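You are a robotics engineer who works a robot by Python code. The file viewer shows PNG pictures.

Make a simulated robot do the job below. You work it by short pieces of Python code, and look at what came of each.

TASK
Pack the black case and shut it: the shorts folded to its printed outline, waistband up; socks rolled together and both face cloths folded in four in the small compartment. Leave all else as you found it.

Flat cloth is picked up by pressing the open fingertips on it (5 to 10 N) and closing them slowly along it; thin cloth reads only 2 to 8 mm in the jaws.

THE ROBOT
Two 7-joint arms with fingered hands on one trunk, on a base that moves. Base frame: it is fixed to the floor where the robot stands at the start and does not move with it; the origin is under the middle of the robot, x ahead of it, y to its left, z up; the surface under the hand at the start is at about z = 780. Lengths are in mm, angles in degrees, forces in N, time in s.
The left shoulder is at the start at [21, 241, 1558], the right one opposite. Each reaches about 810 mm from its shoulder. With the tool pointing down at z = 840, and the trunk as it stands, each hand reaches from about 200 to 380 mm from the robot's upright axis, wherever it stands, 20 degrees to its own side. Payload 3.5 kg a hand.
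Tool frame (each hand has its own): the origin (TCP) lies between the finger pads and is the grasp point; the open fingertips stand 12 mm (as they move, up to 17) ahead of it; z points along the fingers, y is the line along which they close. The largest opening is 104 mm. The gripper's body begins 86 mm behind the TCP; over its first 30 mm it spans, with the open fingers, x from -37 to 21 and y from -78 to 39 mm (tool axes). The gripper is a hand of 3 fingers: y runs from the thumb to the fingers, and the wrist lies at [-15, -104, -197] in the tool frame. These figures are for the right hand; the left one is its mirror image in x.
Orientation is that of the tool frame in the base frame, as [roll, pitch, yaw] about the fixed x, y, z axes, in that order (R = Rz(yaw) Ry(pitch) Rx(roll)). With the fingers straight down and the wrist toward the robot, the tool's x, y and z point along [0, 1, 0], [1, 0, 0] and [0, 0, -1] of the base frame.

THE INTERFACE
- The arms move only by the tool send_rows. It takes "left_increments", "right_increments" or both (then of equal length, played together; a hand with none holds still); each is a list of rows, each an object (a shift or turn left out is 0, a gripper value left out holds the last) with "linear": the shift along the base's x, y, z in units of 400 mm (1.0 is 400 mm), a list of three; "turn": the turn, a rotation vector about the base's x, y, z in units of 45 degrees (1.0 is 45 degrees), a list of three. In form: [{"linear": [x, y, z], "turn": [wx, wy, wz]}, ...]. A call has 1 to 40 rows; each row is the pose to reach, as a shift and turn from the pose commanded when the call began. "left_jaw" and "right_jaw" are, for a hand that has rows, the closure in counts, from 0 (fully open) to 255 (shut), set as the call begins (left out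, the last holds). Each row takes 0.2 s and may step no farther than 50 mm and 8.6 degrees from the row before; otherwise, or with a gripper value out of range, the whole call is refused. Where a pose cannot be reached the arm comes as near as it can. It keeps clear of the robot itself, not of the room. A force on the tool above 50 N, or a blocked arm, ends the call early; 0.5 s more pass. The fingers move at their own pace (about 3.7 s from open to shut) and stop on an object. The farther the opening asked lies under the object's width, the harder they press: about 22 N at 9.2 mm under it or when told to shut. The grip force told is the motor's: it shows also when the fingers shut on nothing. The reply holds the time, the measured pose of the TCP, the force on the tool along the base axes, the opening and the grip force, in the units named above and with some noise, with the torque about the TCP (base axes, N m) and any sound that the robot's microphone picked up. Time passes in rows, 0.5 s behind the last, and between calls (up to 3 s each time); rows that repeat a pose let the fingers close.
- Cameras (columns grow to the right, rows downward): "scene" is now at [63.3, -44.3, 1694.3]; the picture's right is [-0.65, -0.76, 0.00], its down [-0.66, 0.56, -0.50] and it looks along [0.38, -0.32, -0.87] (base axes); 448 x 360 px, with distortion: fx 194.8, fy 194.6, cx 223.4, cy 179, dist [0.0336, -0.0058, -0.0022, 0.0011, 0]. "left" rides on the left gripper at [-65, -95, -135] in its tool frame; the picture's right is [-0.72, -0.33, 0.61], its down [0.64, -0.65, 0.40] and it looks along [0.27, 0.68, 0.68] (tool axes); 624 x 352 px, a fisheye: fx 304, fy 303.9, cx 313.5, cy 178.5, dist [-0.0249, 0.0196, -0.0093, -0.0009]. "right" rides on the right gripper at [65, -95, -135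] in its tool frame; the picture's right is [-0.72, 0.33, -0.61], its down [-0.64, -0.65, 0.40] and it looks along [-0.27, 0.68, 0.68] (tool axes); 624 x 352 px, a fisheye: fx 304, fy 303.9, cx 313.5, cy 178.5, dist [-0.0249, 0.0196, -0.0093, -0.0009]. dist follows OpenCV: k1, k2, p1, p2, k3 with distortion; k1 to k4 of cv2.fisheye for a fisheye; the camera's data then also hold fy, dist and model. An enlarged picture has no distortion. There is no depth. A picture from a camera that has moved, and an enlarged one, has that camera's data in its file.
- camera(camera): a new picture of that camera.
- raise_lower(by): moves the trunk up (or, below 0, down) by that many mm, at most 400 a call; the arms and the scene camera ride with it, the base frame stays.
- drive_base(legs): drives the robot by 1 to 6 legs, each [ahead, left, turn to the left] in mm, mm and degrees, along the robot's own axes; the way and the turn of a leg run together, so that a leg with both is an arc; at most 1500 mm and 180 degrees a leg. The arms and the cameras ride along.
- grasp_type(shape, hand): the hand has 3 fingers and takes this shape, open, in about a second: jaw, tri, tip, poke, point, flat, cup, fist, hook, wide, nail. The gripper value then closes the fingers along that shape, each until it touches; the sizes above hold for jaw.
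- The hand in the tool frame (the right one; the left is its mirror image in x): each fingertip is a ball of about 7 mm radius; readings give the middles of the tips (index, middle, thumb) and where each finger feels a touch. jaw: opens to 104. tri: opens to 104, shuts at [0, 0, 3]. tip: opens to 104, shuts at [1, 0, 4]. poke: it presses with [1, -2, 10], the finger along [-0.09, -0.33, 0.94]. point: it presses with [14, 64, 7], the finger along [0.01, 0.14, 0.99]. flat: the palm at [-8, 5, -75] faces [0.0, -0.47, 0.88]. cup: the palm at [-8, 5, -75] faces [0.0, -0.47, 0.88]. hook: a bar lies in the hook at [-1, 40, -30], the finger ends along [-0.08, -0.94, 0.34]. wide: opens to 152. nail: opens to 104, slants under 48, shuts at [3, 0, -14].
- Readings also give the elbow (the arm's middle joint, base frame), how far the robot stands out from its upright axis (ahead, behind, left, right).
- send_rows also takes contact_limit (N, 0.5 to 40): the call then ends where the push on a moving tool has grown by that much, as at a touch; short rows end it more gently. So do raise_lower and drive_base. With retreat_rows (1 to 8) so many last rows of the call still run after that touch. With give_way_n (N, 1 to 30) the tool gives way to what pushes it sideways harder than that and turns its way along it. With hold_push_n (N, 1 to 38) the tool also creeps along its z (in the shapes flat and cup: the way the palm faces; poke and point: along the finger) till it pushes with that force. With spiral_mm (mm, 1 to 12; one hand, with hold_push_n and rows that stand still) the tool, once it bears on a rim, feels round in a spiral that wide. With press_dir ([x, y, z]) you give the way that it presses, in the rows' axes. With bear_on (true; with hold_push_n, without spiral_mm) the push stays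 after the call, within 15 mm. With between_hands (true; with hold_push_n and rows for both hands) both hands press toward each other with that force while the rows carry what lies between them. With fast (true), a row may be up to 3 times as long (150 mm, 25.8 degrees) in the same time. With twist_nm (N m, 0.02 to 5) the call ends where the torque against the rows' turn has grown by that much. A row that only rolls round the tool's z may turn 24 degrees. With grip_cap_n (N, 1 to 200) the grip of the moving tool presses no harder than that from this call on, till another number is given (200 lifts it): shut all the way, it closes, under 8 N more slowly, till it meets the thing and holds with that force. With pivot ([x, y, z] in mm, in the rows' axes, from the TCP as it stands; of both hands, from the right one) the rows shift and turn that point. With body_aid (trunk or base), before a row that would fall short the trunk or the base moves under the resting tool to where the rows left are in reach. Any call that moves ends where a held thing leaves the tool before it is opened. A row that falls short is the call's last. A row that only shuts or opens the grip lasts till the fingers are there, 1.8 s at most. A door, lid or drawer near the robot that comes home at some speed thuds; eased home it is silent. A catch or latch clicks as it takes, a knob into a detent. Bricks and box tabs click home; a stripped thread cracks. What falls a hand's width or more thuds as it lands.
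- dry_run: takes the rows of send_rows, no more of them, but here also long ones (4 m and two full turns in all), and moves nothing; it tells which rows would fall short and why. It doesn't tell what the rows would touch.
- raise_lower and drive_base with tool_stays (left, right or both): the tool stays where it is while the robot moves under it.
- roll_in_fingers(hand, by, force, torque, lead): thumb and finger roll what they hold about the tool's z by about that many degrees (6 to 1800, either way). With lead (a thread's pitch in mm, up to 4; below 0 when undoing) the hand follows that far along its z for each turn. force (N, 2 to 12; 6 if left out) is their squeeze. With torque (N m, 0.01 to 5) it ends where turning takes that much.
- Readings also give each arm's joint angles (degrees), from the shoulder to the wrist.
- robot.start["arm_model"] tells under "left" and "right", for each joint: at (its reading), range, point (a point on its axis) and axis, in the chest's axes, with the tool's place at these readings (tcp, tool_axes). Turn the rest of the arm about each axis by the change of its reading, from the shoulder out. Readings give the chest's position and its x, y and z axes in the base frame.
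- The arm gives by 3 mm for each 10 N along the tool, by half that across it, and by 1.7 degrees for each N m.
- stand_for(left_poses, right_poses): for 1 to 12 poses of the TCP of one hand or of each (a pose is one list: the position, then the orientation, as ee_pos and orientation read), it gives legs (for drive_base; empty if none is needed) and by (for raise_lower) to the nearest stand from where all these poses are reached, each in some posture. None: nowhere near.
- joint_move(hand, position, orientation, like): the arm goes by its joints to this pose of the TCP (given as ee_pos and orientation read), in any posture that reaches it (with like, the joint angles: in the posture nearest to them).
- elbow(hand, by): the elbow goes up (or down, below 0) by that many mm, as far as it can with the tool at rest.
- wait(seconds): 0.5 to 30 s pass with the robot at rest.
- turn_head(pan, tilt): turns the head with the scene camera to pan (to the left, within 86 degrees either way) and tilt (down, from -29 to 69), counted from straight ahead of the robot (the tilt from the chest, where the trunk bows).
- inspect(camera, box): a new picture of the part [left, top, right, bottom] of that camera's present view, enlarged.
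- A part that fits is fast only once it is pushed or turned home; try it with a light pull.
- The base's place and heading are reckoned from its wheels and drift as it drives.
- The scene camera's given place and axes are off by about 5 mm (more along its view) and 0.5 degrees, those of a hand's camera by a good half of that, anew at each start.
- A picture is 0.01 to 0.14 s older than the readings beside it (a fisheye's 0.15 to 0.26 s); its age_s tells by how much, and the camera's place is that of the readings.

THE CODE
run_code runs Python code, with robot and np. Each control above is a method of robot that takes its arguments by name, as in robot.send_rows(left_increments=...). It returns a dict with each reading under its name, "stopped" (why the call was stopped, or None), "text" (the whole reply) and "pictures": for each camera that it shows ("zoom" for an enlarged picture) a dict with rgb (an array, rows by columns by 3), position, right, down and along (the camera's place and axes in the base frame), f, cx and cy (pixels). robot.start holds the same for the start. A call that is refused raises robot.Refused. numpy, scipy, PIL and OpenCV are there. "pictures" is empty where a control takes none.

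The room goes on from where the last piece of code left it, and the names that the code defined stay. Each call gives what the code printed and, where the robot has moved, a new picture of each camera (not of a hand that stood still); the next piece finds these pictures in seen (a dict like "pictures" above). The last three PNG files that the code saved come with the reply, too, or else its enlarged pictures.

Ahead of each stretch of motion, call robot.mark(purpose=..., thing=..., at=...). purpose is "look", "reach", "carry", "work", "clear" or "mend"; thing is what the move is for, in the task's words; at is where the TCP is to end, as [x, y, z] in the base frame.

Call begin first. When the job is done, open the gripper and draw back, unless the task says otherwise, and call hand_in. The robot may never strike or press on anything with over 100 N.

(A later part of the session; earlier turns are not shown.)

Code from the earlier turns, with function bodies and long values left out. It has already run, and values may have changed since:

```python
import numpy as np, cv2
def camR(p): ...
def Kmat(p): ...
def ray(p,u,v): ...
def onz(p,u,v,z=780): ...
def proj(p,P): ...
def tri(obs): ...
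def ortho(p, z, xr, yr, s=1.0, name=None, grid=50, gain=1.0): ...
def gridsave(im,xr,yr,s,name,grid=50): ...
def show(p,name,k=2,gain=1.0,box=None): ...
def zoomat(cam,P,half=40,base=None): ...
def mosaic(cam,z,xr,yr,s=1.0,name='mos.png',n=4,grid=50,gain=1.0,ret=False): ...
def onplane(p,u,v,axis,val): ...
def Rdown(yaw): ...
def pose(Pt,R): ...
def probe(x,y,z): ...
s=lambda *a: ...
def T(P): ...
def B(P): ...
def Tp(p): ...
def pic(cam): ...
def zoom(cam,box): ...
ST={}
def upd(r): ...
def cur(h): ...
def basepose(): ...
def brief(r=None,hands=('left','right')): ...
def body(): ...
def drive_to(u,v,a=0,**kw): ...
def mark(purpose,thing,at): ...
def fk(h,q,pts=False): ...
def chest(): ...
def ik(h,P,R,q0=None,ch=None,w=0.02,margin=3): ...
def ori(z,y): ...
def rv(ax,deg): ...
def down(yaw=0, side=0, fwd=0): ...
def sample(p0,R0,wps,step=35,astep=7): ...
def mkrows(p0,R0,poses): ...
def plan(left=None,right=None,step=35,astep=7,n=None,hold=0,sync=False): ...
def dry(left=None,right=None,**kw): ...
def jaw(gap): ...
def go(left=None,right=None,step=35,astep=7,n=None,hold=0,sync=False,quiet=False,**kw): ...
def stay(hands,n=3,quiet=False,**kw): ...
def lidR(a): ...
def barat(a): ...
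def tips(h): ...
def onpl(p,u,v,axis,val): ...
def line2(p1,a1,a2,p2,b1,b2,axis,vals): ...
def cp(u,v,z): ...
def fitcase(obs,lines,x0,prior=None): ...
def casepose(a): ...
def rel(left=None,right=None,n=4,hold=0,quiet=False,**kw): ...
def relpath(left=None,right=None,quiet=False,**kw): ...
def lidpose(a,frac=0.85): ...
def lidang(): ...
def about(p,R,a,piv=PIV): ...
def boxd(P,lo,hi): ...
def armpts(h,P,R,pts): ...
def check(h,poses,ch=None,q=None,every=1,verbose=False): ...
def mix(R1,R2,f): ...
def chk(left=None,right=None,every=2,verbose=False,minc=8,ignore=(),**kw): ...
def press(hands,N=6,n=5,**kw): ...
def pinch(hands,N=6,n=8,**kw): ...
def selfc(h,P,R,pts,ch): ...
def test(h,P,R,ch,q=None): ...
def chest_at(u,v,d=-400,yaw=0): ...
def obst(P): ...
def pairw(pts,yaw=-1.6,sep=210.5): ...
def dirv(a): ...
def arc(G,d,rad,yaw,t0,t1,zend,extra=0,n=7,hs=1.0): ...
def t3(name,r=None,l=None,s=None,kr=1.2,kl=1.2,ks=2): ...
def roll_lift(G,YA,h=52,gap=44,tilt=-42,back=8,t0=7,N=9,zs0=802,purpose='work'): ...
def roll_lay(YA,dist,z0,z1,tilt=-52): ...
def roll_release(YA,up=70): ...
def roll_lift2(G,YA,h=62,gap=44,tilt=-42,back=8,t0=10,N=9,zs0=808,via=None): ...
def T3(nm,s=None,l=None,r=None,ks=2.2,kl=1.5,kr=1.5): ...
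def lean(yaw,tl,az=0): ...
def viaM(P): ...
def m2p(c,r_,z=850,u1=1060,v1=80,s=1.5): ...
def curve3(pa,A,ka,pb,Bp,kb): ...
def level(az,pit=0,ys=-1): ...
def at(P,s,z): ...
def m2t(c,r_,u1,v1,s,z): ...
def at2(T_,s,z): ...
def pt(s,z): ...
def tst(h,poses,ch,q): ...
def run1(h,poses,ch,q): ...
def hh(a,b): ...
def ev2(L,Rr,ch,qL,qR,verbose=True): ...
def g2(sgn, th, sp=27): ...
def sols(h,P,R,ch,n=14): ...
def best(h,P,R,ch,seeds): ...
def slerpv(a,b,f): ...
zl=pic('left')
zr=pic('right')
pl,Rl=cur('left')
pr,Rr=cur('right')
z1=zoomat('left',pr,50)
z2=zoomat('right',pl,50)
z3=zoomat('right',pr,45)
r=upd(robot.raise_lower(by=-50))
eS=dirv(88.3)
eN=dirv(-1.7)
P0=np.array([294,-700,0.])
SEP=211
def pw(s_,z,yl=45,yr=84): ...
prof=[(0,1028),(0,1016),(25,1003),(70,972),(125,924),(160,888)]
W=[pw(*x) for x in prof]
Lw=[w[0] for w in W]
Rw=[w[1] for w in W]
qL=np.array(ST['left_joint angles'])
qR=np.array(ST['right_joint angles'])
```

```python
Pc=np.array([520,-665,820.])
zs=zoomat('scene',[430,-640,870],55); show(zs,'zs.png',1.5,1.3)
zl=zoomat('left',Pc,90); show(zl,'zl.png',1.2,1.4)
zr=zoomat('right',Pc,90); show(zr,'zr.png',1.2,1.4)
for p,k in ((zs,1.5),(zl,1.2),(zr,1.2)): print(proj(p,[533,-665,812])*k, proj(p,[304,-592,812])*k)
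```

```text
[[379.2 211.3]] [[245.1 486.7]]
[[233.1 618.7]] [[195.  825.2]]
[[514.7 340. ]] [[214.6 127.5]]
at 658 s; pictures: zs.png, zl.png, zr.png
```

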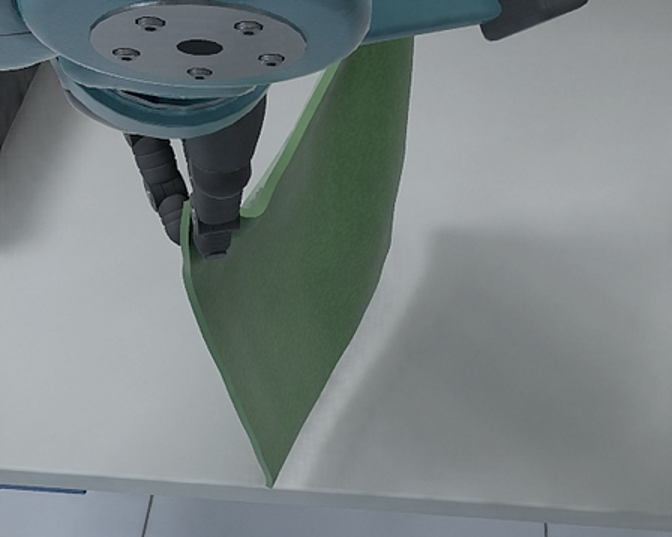

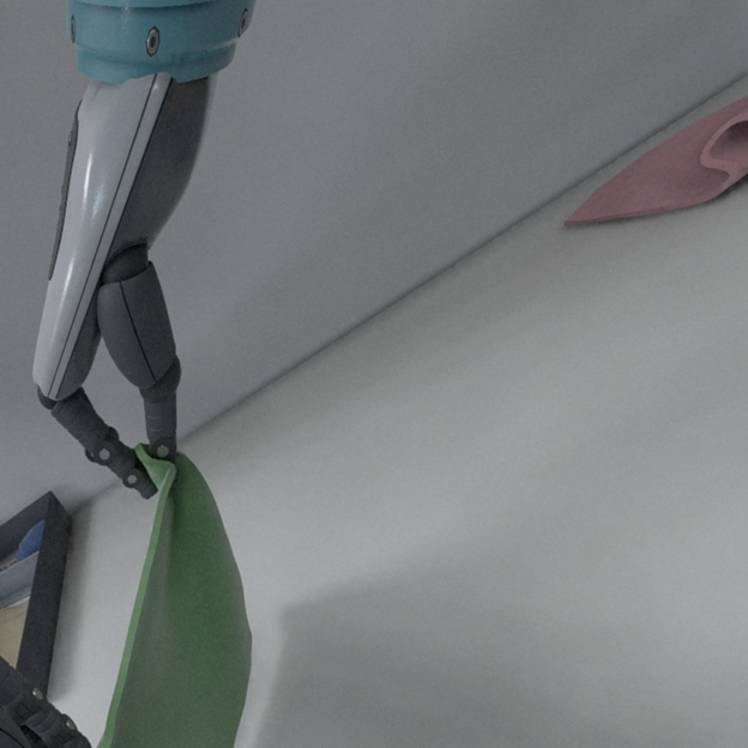

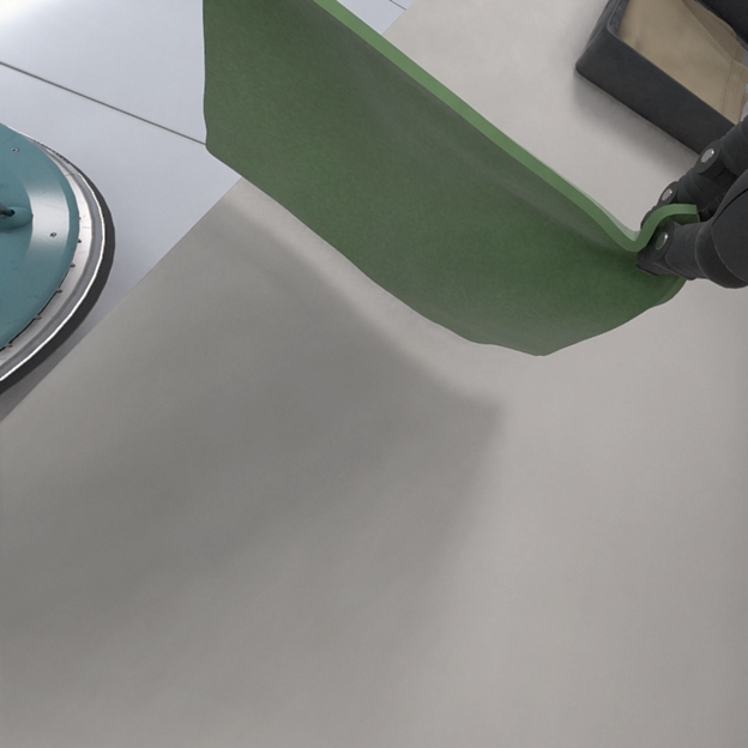

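```python
P0=np.array([294,-695,0.])
def pw(s_,z,yl=55,yr=86):
    a=P0+eS*s_+[0,0,z]; return (a,down(yl)),(a+eN*SEP,down(yr))
prof=[(0,1034),(4,1018),(27,1000),(70,970),(125,922),(160,888)]
W=[pw(*x) for x in prof]
Lw=[w[0] for w in W]; Rw=[w[1] for w in W]
ok=chk(Lw,Rw,step=15,astep=4,sync=True)
if ok:
    mark('work','green face cloth, first fold',Lw[-1][0])
    r=go(Lw,Rw,step=15,astep=4,sync=True)
    zl=pic('left'); show(zl,'l.png',1.5,1.2); zr=pic('right'); show(zr,'r.png',1.5,1.2)
    mosaic('scene',785,(230,630),(-850,-400),2,'mos.png',gain=1.3)
```

```text
left ikerr 0 {} q [ 105    8 -114  112   67  -97  149]
right ikerr 0 {} q [ 78  -5 -44  30  68 -69 -53]
dry 22 rows: every row is in reach
left [ 300.5 -534.3  885.5] z [   0    0 -100] y [57 82  0] F [1.5 0.3 0.9] gap 0.0 g 20.1 q [ 102    9 -112  111   65 -100  147] elb [ 199.8 -352.9 1185. ]
right [ 511.  -541.2  886.5] z [   0    0 -100] y [  7 100   0] F [-1.3 -0.2 -0.1] gap 0.0 g 21.5 q [ 78  -5 -43  28  68 -69 -55] elb [ 285.  -798.1 1097. ]
at 663 s; pictures: scene, right, left, l.png, r.png, mos.png
```

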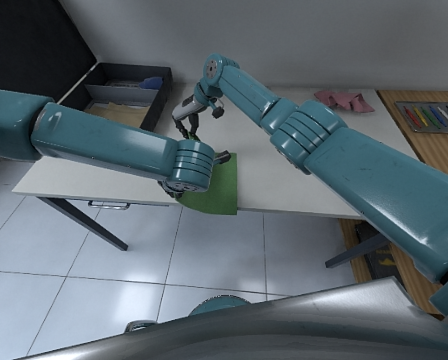

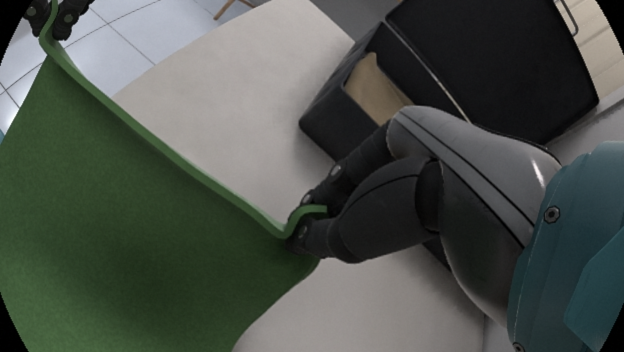

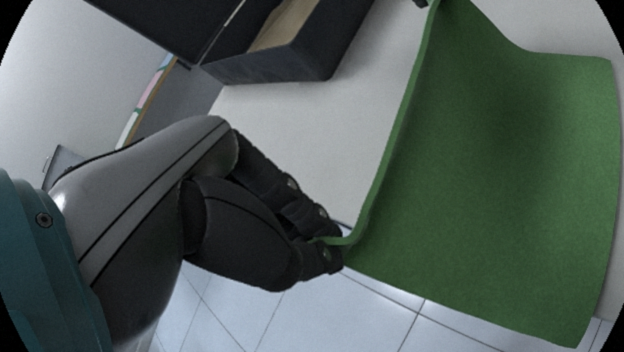

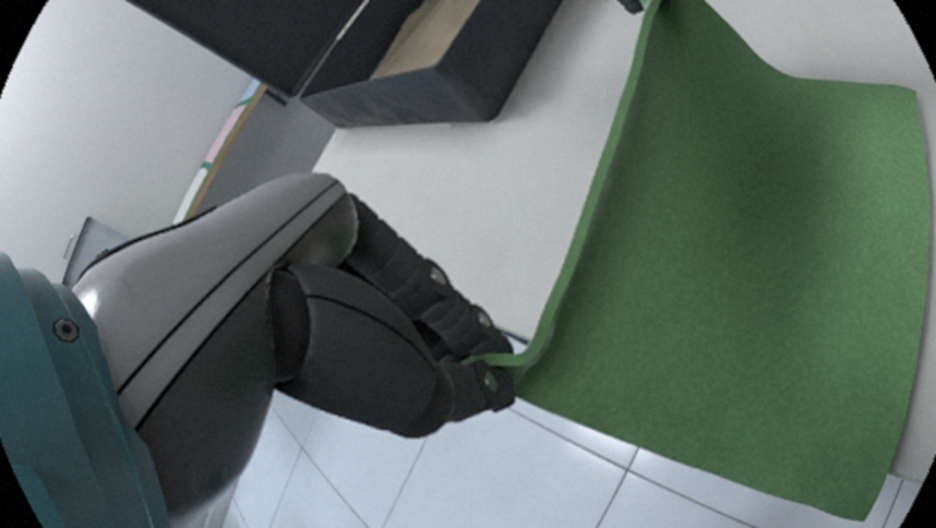

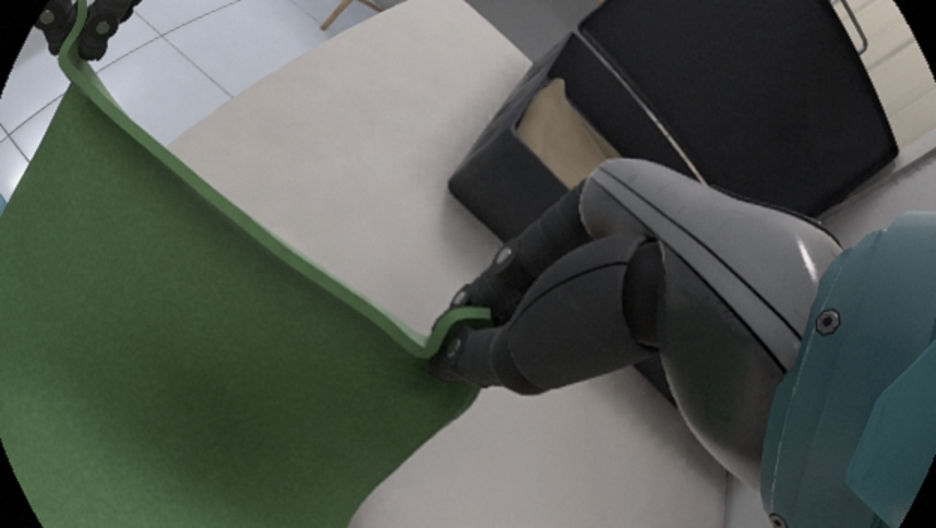

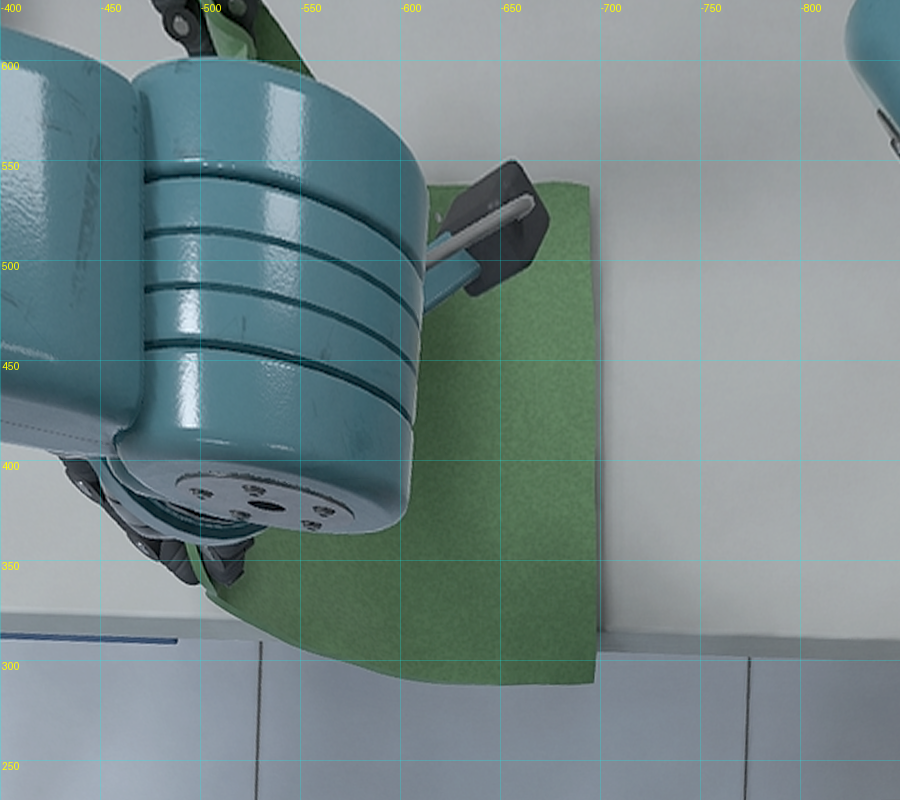

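```python
print('C L',onz(zl,915/1.5,91/1.5,785),'D L',onz(zl,865/1.5,521/1.5,785),onz(zl,865/1.5,521/1.5,778),'edge',onz(zl,889/1.5,472/1.5,781),onz(zl,930/1.5,478/1.5,781))
for c,r_ in ((800,78),(850,83)): print('far side L',onz(zl,c/1.5,r_/1.5,785))
for c,r_ in ((932,250),(920,370)): print('bottom L',onz(zl,c/1.5,r_/1.5,785))
zs=zoomat('scene',[400,-660,785],45); show(zs,'zs.png',1.5,1.3)
print(onz(zr,350/1.5,522/1.5,790))
```

```text
C L [ 535.5 -701.7  785. ] D L [ 289.5 -701.7  785. ] [ 289.2 -703.3  778. ] edge [ 313.9 -705.6  781. ] [ 316.  -730.6  781. ]
far side L [ 537.5 -616.7  785. ]
far side L [ 535.9 -653.2  785. ]
bottom L [ 425.3 -706.4  785. ]
bottom L [ 362.9 -707.2  785. ]
[ 536.9 -605.6  790. ]
at 663 s; pictures: zs.png
```

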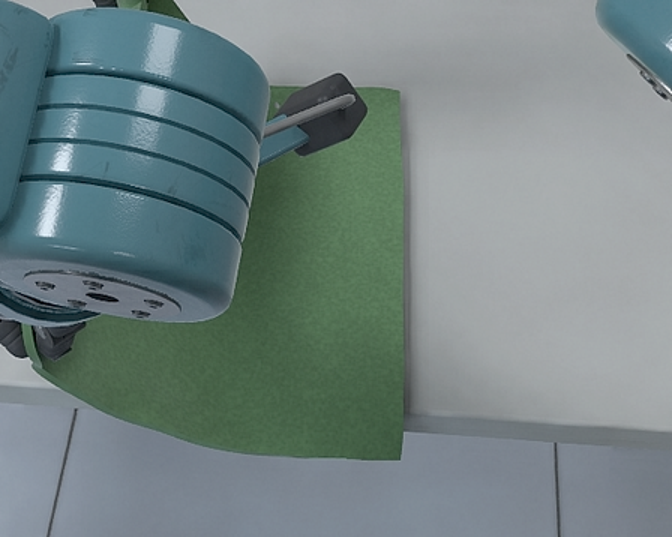

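```python
X,e=tri([(z1,282/1.2,140/1.2),(z3,480/1.2,240/1.2)]); print('B rel',X-pr,e)
X,e=tri([(z1,385/1.2,205/1.2),(z3,280/1.2,358/1.2)]); print('kink rel',X-pr,e)
pl,Rl=cur('left'); pr,Rr=cur('right')
zl=pic('left'); zr=pic('right')
X,e=tri([(zl,463/1.5,362/1.5),(zr,82/1.5,0/1.5)]); print('A rel',X-pl,e)
e=curve3(zl,[(535,350),(560,280),(590,200),(620,110),(645,25)],1.5,zr,[(64,55),(90,90),(150,145),(250,225),(340,290),(420,350)],1.5)
print(pl,pr)
```

```text
B rel [-7.1  2.7 26.8] [1.8, 1.8]
kink rel [-19.7 -11.5   8.3] [1.6, 1.6]
A rel [-5.1  3.2  9.1] [2.8, 2.8]
  (535, 350) -> [127. 124.] [ 315.1 -506.2  813.6] 0.0
  (560, 280) -> [153. 147.] [ 350.3 -521.3  838.2] 0.0
  (590, 200) -> [232. 211.] [ 400.9 -514.9  830. ] 0.0
  (620, 110) -> [345. 294.] [ 471.9 -508.7  823. ] 0.0
  (645, 25) -> [420. 350.] [ 505.9 -534.8  862.4] 0.4
[ 300.5 -534.3  885.5] [ 511.  -541.2  886.5]
at 663 s; pictures: none, as the robot has not moved
```

```python
def pw2(s_,z,f,yl=55,yr=86):
    return (np.array([301,-672+s_,z]),down(yl)),(np.array([512,-672+s_+f,z]),down(yr))
W=[pw2(100,888,0),pw2(58,876,4),pw2(24,846,7),pw2(5,818,8),pw2(0,805,8)]
Lw=[w[0] for w in W]; Rw=[w[1] for w in W]
ok=chk(Lw,Rw,step=15,astep=4,sync=True)
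if ok:
    mark('work','green face cloth, first fold',Lw[-1][0])
    r=go(Lw,Rw,step=15,astep=4,sync=True)
    zl=pic('left'); show(zl,'l.png',1.5,1.2); zr=pic('right'); show(zr,'r.png',1.5,1.2)
    mosaic('scene',788,(230,630),(-850,-400),2,'mos.png',gain=1.3)
```

```text
left ikerr 0 {} q [  88  -18 -116   81   63  -98  148]
right ikerr 0 {} q [ 63  13 -41  48  70 -70 -60]
dry 12 rows: every row is in reach
left [ 300.7 -672.8  805. ] z [   0    0 -100] y [58 82  0] F [1.6 1.2 1.2] gap 0.0 g 20.3 q [  71  -13  -98   81   39 -112  136] elb [ 177.3 -476.8 1042. ]
right [ 512.1 -664.1  805.5] z [   0    0 -100] y [  7 100   0] F [-1.4 -0.4  2.2] gap 0.0 g 22.4 q [ 64  14 -45  48  74 -68 -59] elb [ 277.  -904.4 1026. ]
at 666 s; pictures: scene, right, left, l.png, r.png, mos.png
```

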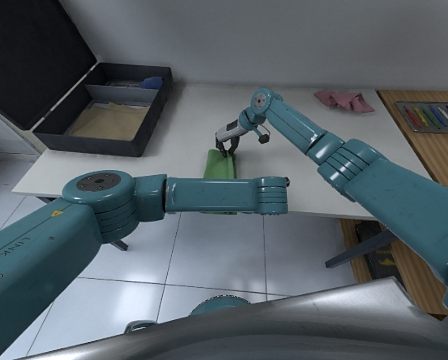

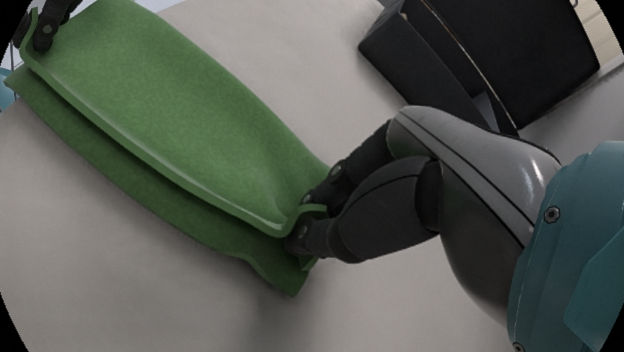

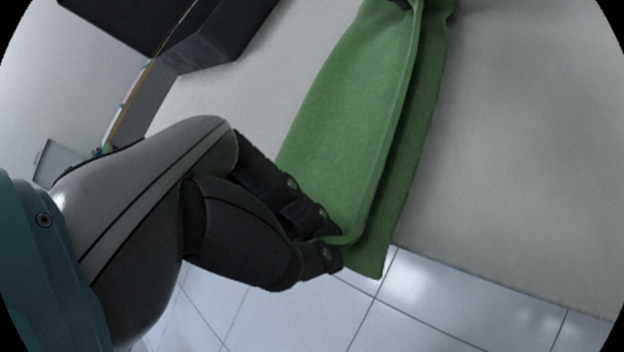

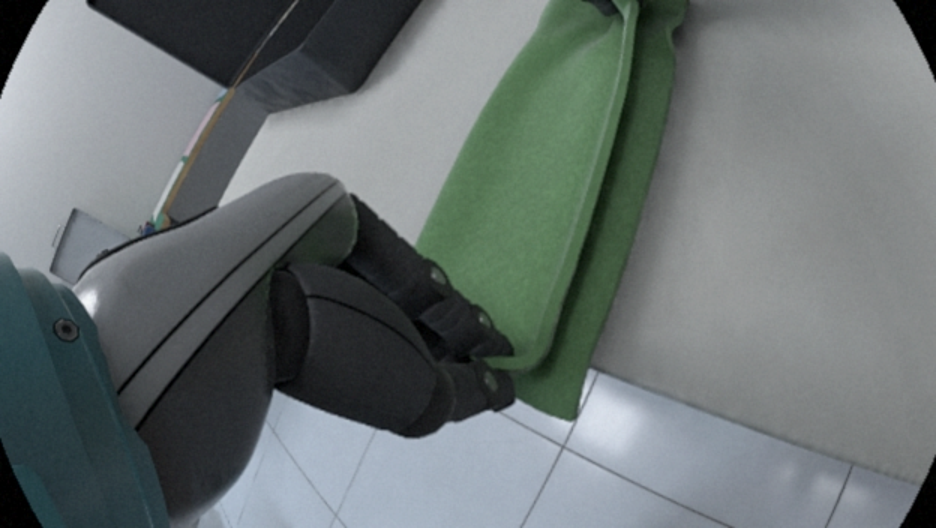

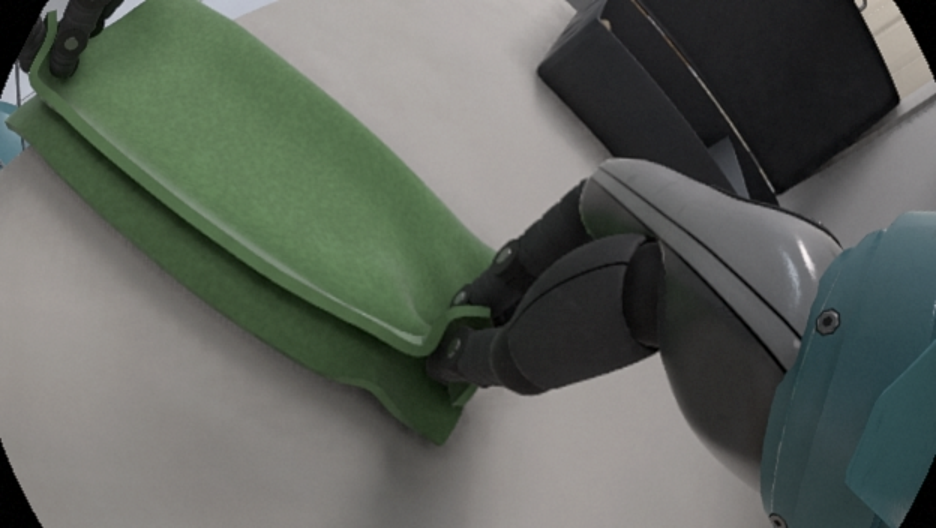

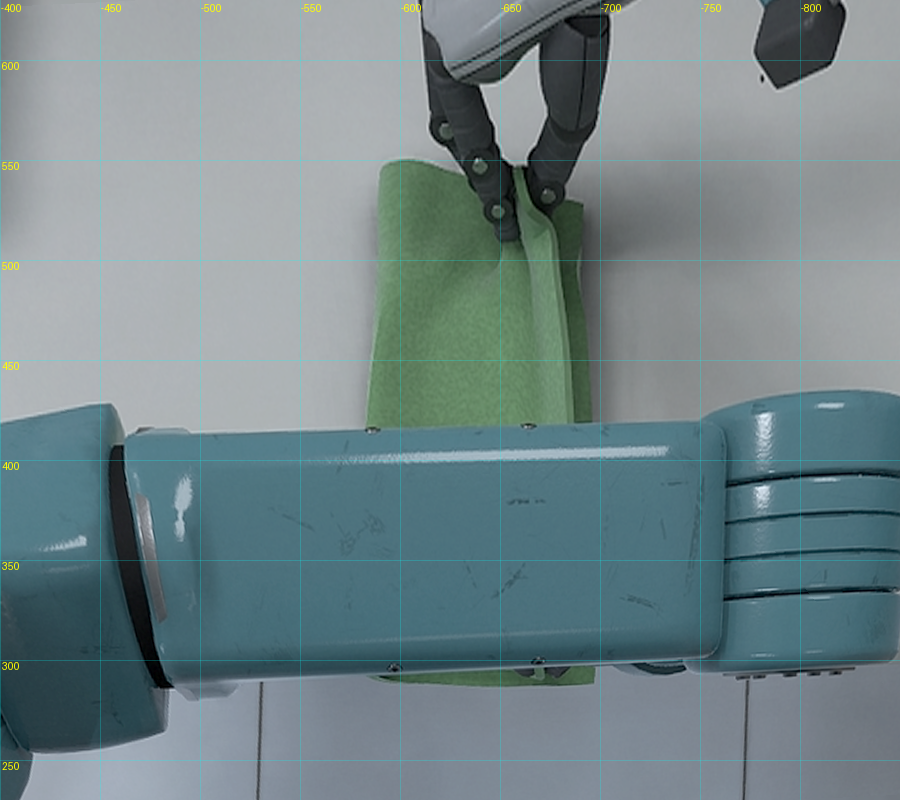

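```python
pl,Rl=cur('left'); pr,Rr=cur('right')
Lw=[(pl+[0,0,2],Rl),(pl+[-6,0,22],Rl),(pl+[-15,25,60],down(45))]
Rw=[(pr+[0,0,3],Rr),(pr+[8,0,28],Rr),(pr+[10,-15,65],down(80))]
mark('clear','green face cloth',Lw[-1][0])
r=go(Lw[:1],Rw[:1],n=1,hold=3,left_jaw=jaw(22),right_jaw=jaw(24),quiet=True)
r=go(Lw[1:],Rw[1:],step=12,astep=4,sync=True)
zl=pic('left'); show(zl,'l.png',1.5,1.2); zr=pic('right'); show(zr,'r.png',1.5,1.2)
mosaic('scene',788,(230,630),(-850,-400),2,'mos.png',gain=1.3)
```

```text
left [ 285.9 -648.   865.5] z [   0    0 -100] y [71 71  0] F [-0.3  0.5  0. ] gap 22.9 g 0.1 q [  80   -5  -98  100   46 -115  135] elb [ 197.1 -432.4 1083. ]
right [ 521.7 -679.2  869.9] z [   0    0 -100] y [18 98  0] F [-0.4 -0.1 -0.4] gap 26.4 g 0.0 q [ 66  20 -44  60  72 -72 -45] elb [ 282.5 -933.9 1040. ]
at 669 s; pictures: scene, right, left, l.png, r.png, mos.png
```

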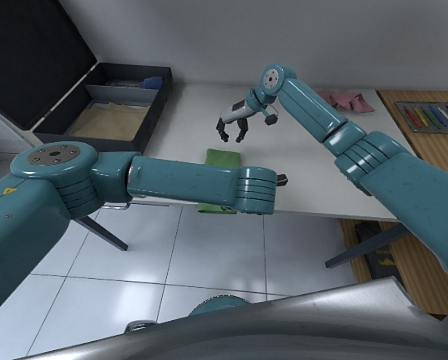

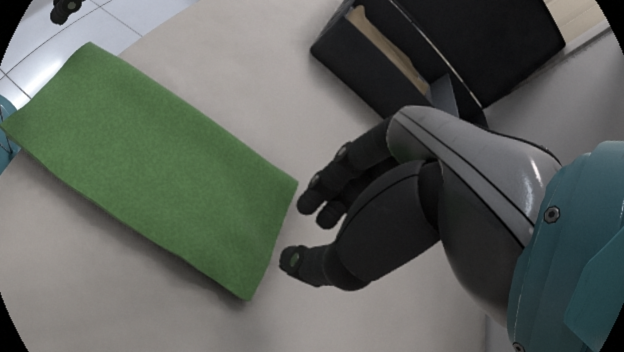

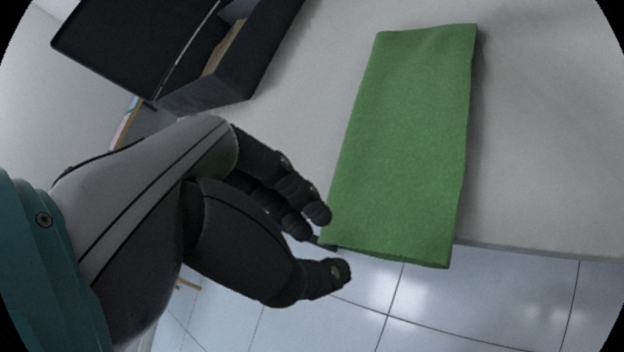

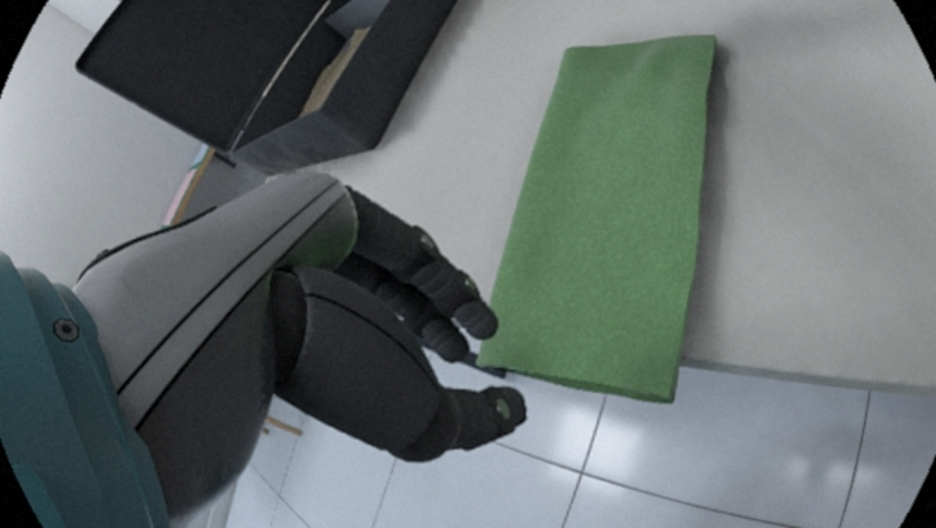

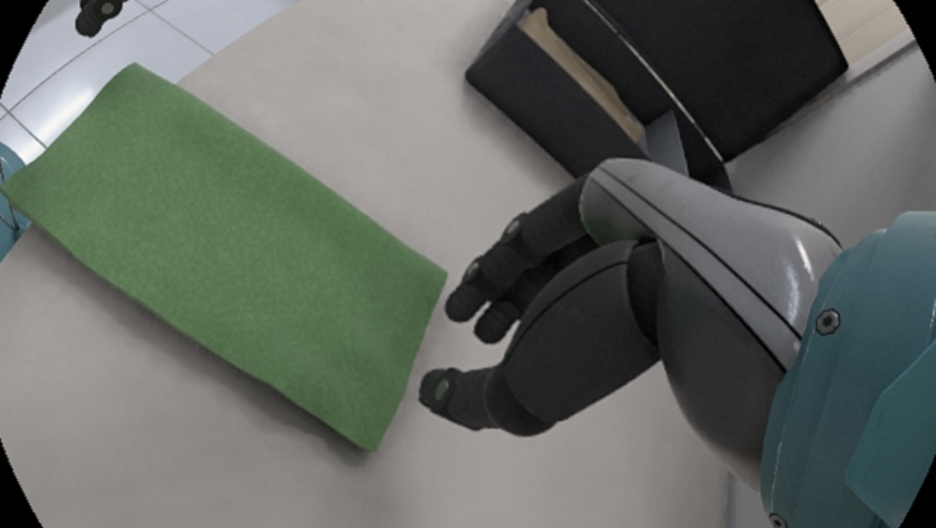

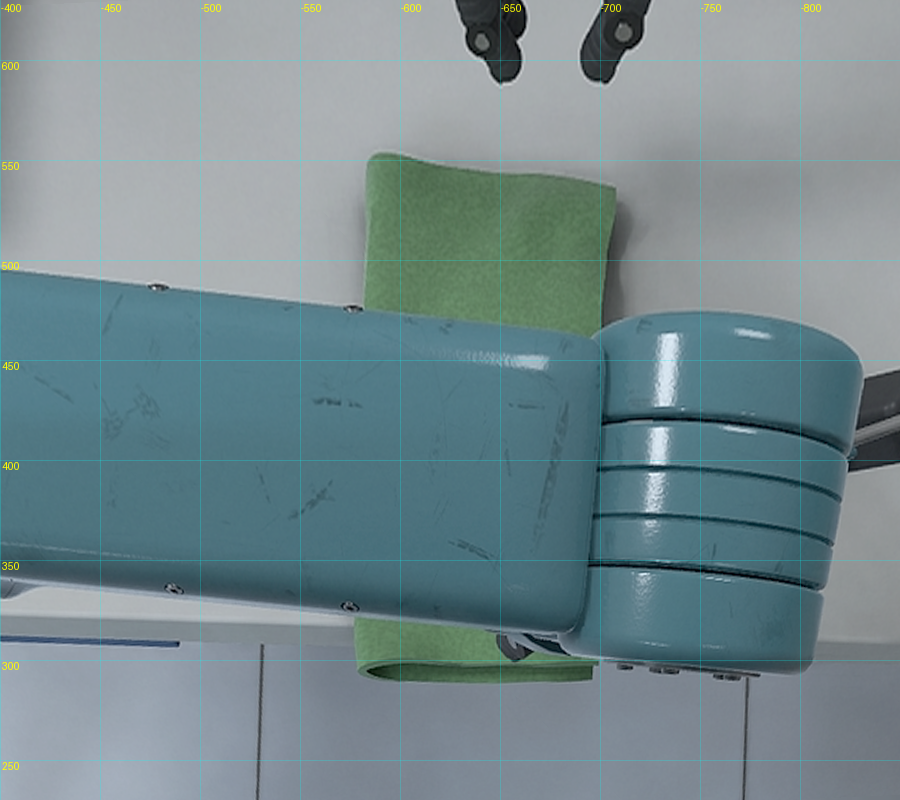

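```python
zs=zoomat('scene',[300,-640,785],22); show(zs,'zs.png',1.5,1.3)
zl=zoomat('left',[295,-645,785],90); show(zl,'zl.png',1.2,1.3)
zr=zoomat('right',[300,-645,785],75); show(zr,'zr.png',1.2,1.3)
print(zs['rgb'].shape,zl['rgb'].shape)
```

```text
(358, 448, 3) (624, 624, 3)
at 669 s; pictures: zs.png, zl.png, zr.png
```

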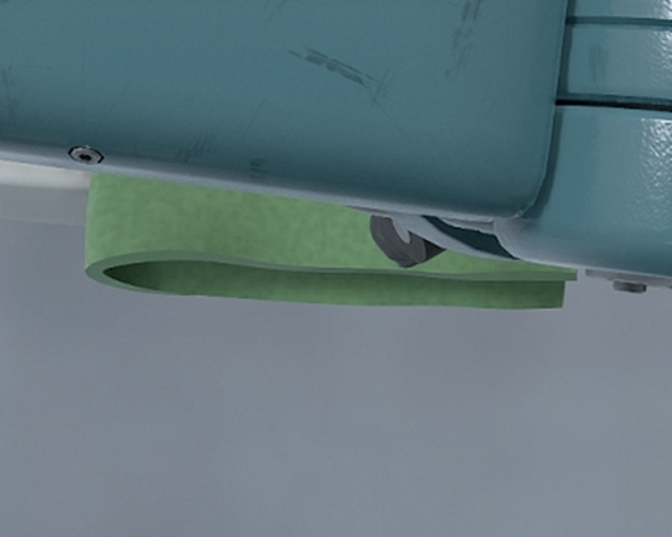

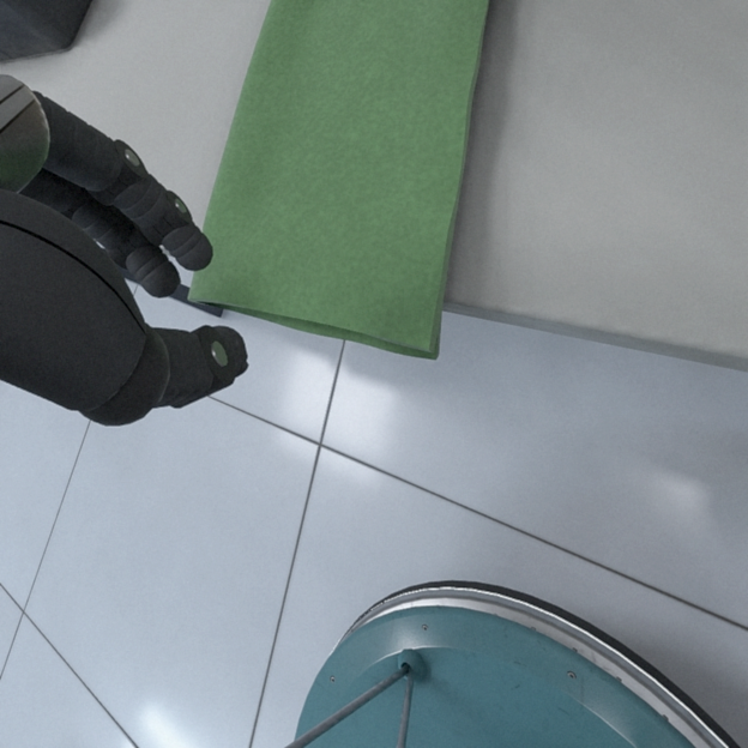

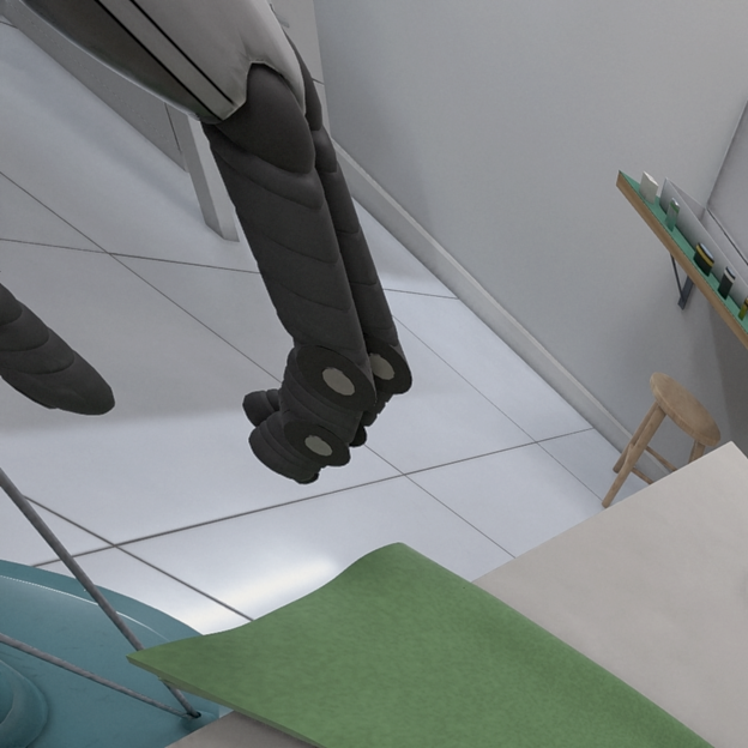

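```python
At=T3('A top',s=(577,274),l=(431,351),r=(127,657),ks=1.5,kl=1.2,kr=1.2)
At2=T3('A top lr',l=(431,351),r=(127,657),ks=1.5,kl=1.2,kr=1.2)
Db=T3('D bot',s=(563,308),l=(437,359),ks=1.5,kl=1.2,kr=1.2)
F=T3('fold',s=(85,270),l=(188,299),ks=1.5,kl=1.2,kr=1.2)
for c,r_ in ((446,300),(745,361)): print('edge L',onz(zl,c/1.2,r_/1.2,781))
for c,r_ in ((473,582),(168,746),(730,442)): print('edge R',onz(zr,c/1.2,r_/1.2,781))
for c,r_ in ((260,311),(340,330),(400,344)): print('top edge',onz(zl,c/1.2,r_/1.2,793))
zl2=pic('left'); zr2=pic('right')
X,e=tri([(zl2,715/1.5,36/1.5),(zr2,373/1.5,450/1.5)]); print('B top',X,e)
X,e=tri([(zl2,566/1.5,48/1.5),(zr2,447/1.5,273/1.5)]); print('far fold',X,e)
print(onz(zl2,715/1.5,36/1.5,793),onz(zr2,373/1.5,450/1.5,793),onz(zl2,566/1.5,48/1.5,793),onz(zr2,447/1.5,273/1.5,793))
```

```text
A top [ 294.7 -699.5  791.9] [2.1, 3.9, 2.6]
A top lr [ 292.6 -698.3  787.2] [2.7, 2.7]
D bot [ 293.1 -698.5  776.4] [2.5, 2.5]
fold [ 293.7 -579.2  787.5] [0.8, 0.8]
edge L [ 313.7 -702.2  781. ]
edge L [ 308.6 -781.5  781. ]
edge R [ 325.4 -566.4  781. ]
edge R [ 319.2 -716.7  781. ]
edge R [346.8   5.6 781. ]
top edge [ 293.5 -628.5  793. ]
top edge [ 292.4 -667.7  793. ]
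top edge [ 291.8 -691.7  793. ]
B top [ 533.3 -711.4  792.1] [3.7, 3.7]
far fold [ 537.8 -597.3  808. ] [1.6, 1.6]
[ 530.7 -715.3  793. ] [ 533.4 -707.8  793. ] [ 557.5 -586.7  793. ] [ 545.7 -582.4  793. ]
at 669 s; pictures: none, as the robot has not moved
```

```python
pl,Rl=cur('left'); pr,Rr=cur('right')
GL=g2(1,70,42); GR=g2(-1,70,42)
print(np.degrees((GL*Rl.inv()).magnitude()),np.degrees((GR*Rr.inv()).magnitude()), GR.as_matrix().round(2))
PLg=np.array([309,-597,791.]); PRg=np.array([307,-684,790.])
preL=PLg+[-32,14,1]; preR=PRg+[-32,-14,1]
Lw=[(np.array([300,-570,890.]),mix(Rl,GL,.25)),(np.array([300,-520,870.]),mix(Rl,GL,.55)),(np.array([270,-545,820.]),mix(Rl,GL,.85)),(preL,GL)]
Rw=[(np.array([480,-720,895.]),mix(Rr,GR,.25)),(np.array([380,-750,885.]),mix(Rr,GR,.55)),(np.array([280,-735,830.]),mix(Rr,GR,.85)),(preR,GR)]
qL=np.array(ST['left_joint angles']); qR=np.array(ST['right_joint angles'])
def dense(p,R,W,n=3):
    o=[]
    for P,Q in W:
        for i in range(1,n+1): o.append((p+(P-p)*i/n,mix(R,Q,i/n)))
        p,R=P,Q
    return o
a,b=ev2(dense(pl,Rl,Lw),dense(pr,Rr,Rw),chest(),qL,qR)
ok=chk(Lw,Rw,step=25,astep=6,sync=True)
```

```text
102.11654630945058 88.1464262786881 [[-0.6  0.3  0.7]
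 [ 0.7  0.   0.7]
 [ 0.2  0.9 -0.2]]
0 L e0/0 [  85    1 -103  111   41 -112  137] (51, 'fore') R e0/0 [ 58  27 -40  74  73 -68 -40] (180, 'fore') (129, 'cam', 'cam')
1 L e0/0 [  87    7 -107  120   33 -109  138] (41, 'fore') R e0/0 [ 51  32 -35  85  74 -63 -36] (191, 'fore') (147, 'cam', 'cam')
2 L e0/0 [  90   14 -113  128   23 -106  139] (35, 'fore') R e0/0 [ 43  37 -30  94  75 -56 -34] (199, 'fore') (176, 'cam', 'cam')
3 L e0/0 [  91   19 -123  132    7 -102  142] (27, 'fore') R e0/0 [ 29  41 -24 106  74 -46 -31] (192, 'fore') (195, 'cam', 'cam')
4 L e0/0 [  92   23 -134  132  -11  -98  145] (25, 'fore') R e0/0 [ 14  42 -18 114  73 -35 -32] (166, 'cam') (211, 'knuckle', 'knuckle')
5 L e0/0 [  92   26 -143  130  -28  -94  150] (30, 'fore') R e0/0 [  0  42 -12 120  79 -23 -40] (128, 'cam') (234, 'knuckle', 'knuckle')
6 L e0/0 [  83   29 -144  123  -47  -92  149] (30, 'fore') R e0/0 [-12  28  -6 120  95 -22 -68] (90, 'cam') (224, 'knuckle', 'knuckle')
7 L e0/0 [  76   30 -144  114  -62  -90  152] (40, 'fore') R e0/0 [-21   9   2 117 110 -33 -95] (55, 'cam') (215, 'knuckle', 'knuckle')
8 L e0/0 [  70   29 -144  103  -75  -91  157] (55, 'fore') R e0/0 [ -26   -4    7  111  121  -46 -114] (6, 'fore') (208, 'knuckle', 'knuckle')
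9 L e0/0 [  68   25 -144   96  -79  -92  160] (66, 'fore') R e0/0 [ -24  -10    8  104  125  -51 -121] (-20, 'fore') (186, 'knuckle', 'knuckle')
10 L e0/0 [  65   22 -144   88  -82  -93  163] (79, 'cam') R e0/0 [ -22  -14    9   97  129  -56 -127] (-41, 'fore') (165, 'knuckle', 'knuckle')
11 L e0/0 [  63   18 -144   79  -85  -95  167] (95, 'fore') R e0/0 [ -19  -17   11   89  133  -62 -133] (-50, 'fore') (143, 'knuckle', 'knuckle')
left ikerr 0 {} q [  63   18 -144   79  -85  -95  167]
right ikerr 0 {} q [ -19  -17   11   89  132  -62 -133]
dry 18 rows: every row is in reach
at 669 s; pictures: scene
```

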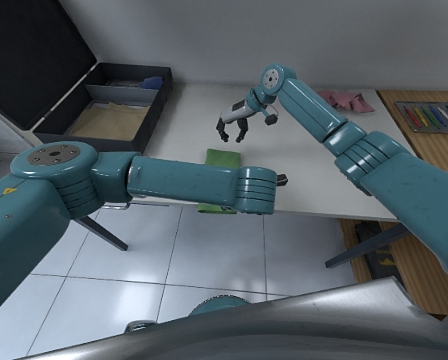

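```python
mark('reach','green face cloth, overhanging end',preL)
r=go(Lw,Rw,step=25,astep=6,sync=True,left_jaw=jaw(46),right_jaw=jaw(46))
print(tips('left'),tips('right'))
zs=zoomat('scene',[300,-640,785],30); show(zs,'zs.png',1.5,1.3)
zl=pic('left'); show(zl,'l.png',1.5,1.3); zr=pic('right'); show(zr,'r.png',1.5,1.3)
```

```text
left [ 276.7 -582.7  792. ] z [ 70 -67 -26] y [34  0 94] F [-3.   1.7  2.8] gap 44.3 g 0.0 q [  53   27 -124   79 -101  -81  168] elb [  63.5 -284.   968. ]
right [ 274.6 -697.7  791.3] z [ 70  67 -25] y [34  0 94] F [2.8 0.7 2.5] gap 45.3 g 0.0 q [ -2  30 -53  89  43  60 -16] elb [   11.7 -1042.6   908. ]
[[ 286.6 -590.   820.2]
 [ 296.1 -577.9  816.4]
 [ 267.9 -584.6  761.1]] [[ 284.4 -691.   820.2]
 [ 295.1 -703.1  815.4]
 [ 265.7 -696.6  761.4]]
at 674 s; pictures: scene, right, left, zs.png, l.png, r.png
```

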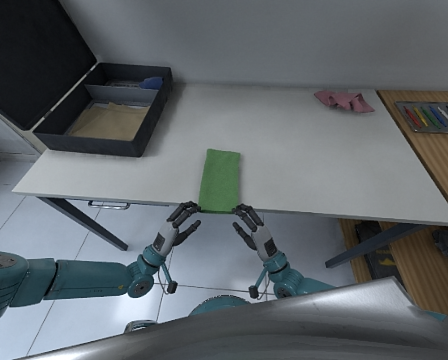

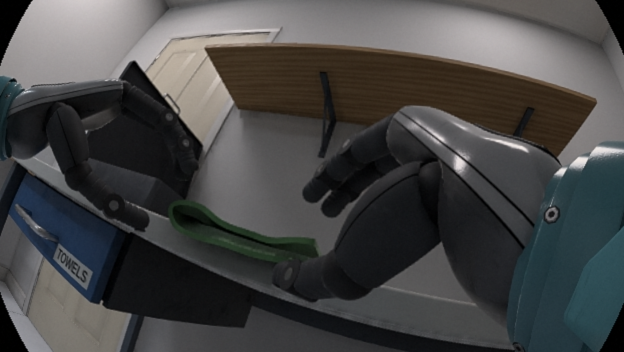

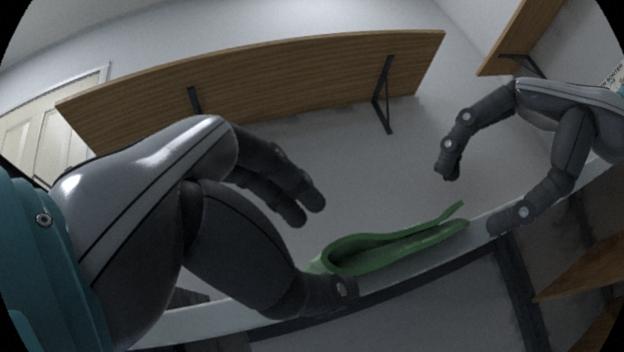

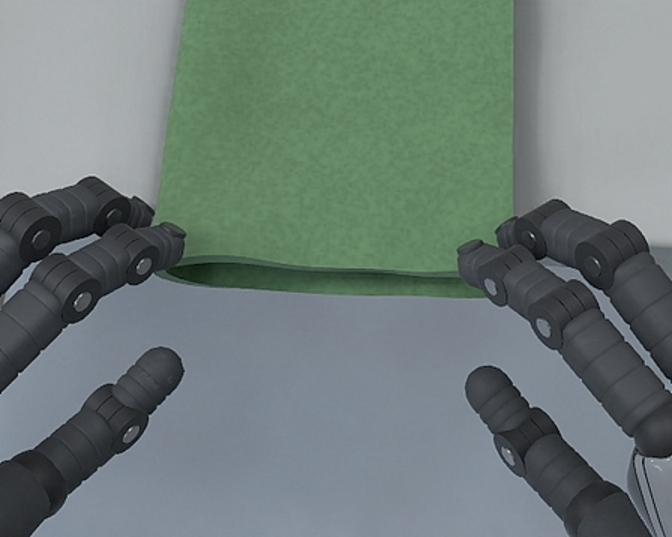

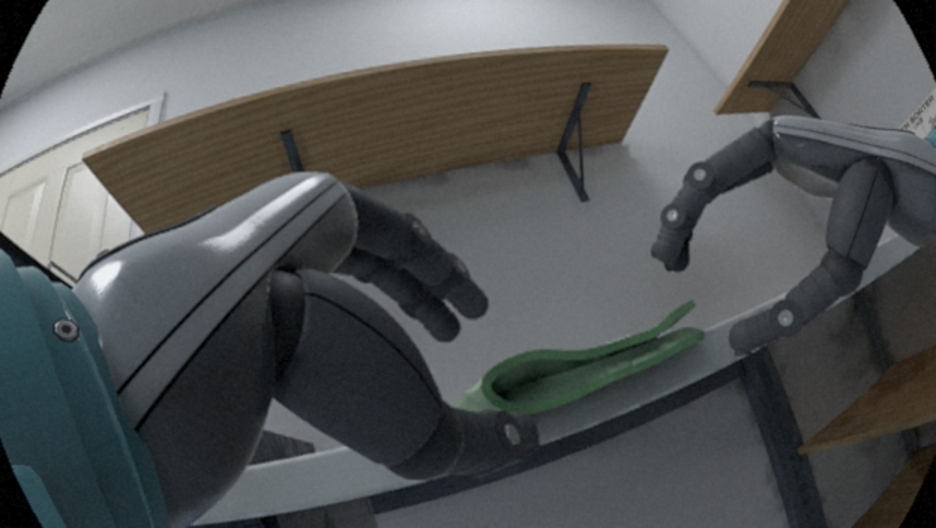

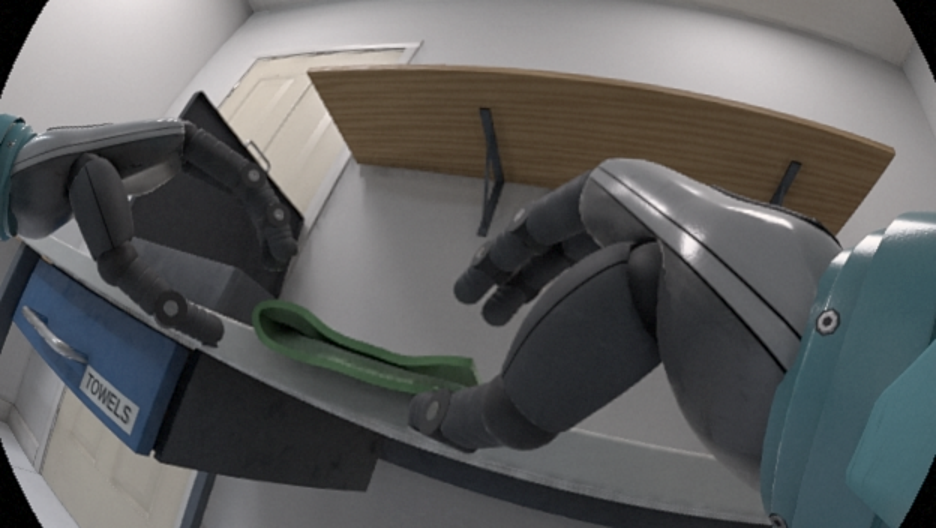

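```python
F=T3('fold',l=(483,386),r=(254,322)); A_=T3('A',l=(693,303),r=(472,360)); D_=T3('D',l=(703,333),r=(478,383))
print('edge',onz(zl,720/1.5,324/1.5,781),onz(zl,260/1.5,465/1.5,781),onz(zr,240/1.5,322/1.5,781),onz(zr,630/1.5,440/1.5,781))
print('edge S',onz(zs,640/1.5,248/1.5,781),onz(zs,100/1.5,228/1.5,781),'end S',onz(zs,320/1.5,294/1.5,779),onz(zs,320/1.5,269/1.5,790))
print([proj(zs,t)*1.5 for t in np.vstack([tips('left'),tips('right')])])
```

```text
fold [ 296.2 -583.8  782.8] [0.8, 0.8]
A [ 290.5 -701.4  791.8] [2.8, 2.8]
D [ 296.8 -705.3  780. ] [6.9, 6.9]
edge [ 355.9 -774.3  781. ] [ 366.5 -463.5  781. ] [ 307.8 -564.5  781. ] [ 315.7 -777.3  781. ]
edge S [ 313.3 -743.6  781. ] [ 312.3 -557.9  781. ] end S [ 292.1 -635.2  779. ] [ 296.1 -635.3  790. ]
[array([[172.9, 248.5]]), array([[140.3, 225.5]]), array([[168. , 375.8]]), array([[491.2, 268.2]]), array([[528.6, 246. ]]), array([[498.5, 396.4]])]
at 674 s; pictures: none, as the robot has not moved
```

```python
PLg=np.array([307.5,-598,789.5]); PRg=np.array([305,-686,788.5])
mark('reach','green face cloth, overhanging end',PLg)
r=go([(PLg,GL)],[(PRg,GR)],step=9,sync=True,left_jaw=jaw(38),right_jaw=jaw(38))
mark('work','green face cloth, overhanging end',PLg)
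r=rel([0,0,0],[0,0,0],n=1,hold=6,left_jaw=255,right_jaw=255)
print(ST.get('left_touch'),ST.get('right_touch'))
zs=zoomat('scene',[300,-640,785],30); show(zs,'zs.png',1.5,1.3)
zl=pic('left'); show(zl,'l.png',1.5,1.3); zr=pic('right'); show(zr,'r.png',1.5,1.3)
```

```text
left [ 307.7 -598.2  789.7] z [ 70 -66 -25] y [34  1 94] F [-2.6  1.7  3. ] gap 38.4 g 0.1 q [  53   23 -121   73  -99  -79  170] elb [  75.3 -304.9  963. ]
right [ 305.1 -685.8  788.9] z [ 70  67 -26] y [35  0 94] F [2.7 0.9 3.3] gap 40.0 g 0.0 q [  2  28 -52  85  44  57 -14] elb [   29.8 -1027.2   901. ]
left [ 306.5 -597.8  790.4] z [ 70 -67 -25] y [34  1 94] F [-4.9  1.4  5.8] gap 0.0 g 20.1 q [  53   23 -121   74  -99  -79  170] elb [  75.3 -304.9  963. ]
right [ 304.5 -685.5  790.1] z [ 70  67 -25] y [34  0 94] F [1.5 1.1 5.6] gap 0.0 g 22.3 q [  2  28 -52  85  44  57 -14] elb [   28.8 -1027.5   901. ]
[None, None, [-2.4, -18.1, 11.3]] [None, [-11.0, 36.2, -1.1], None]
at 679 s; pictures: scene, right, left, zs.png, l.png, r.png
```

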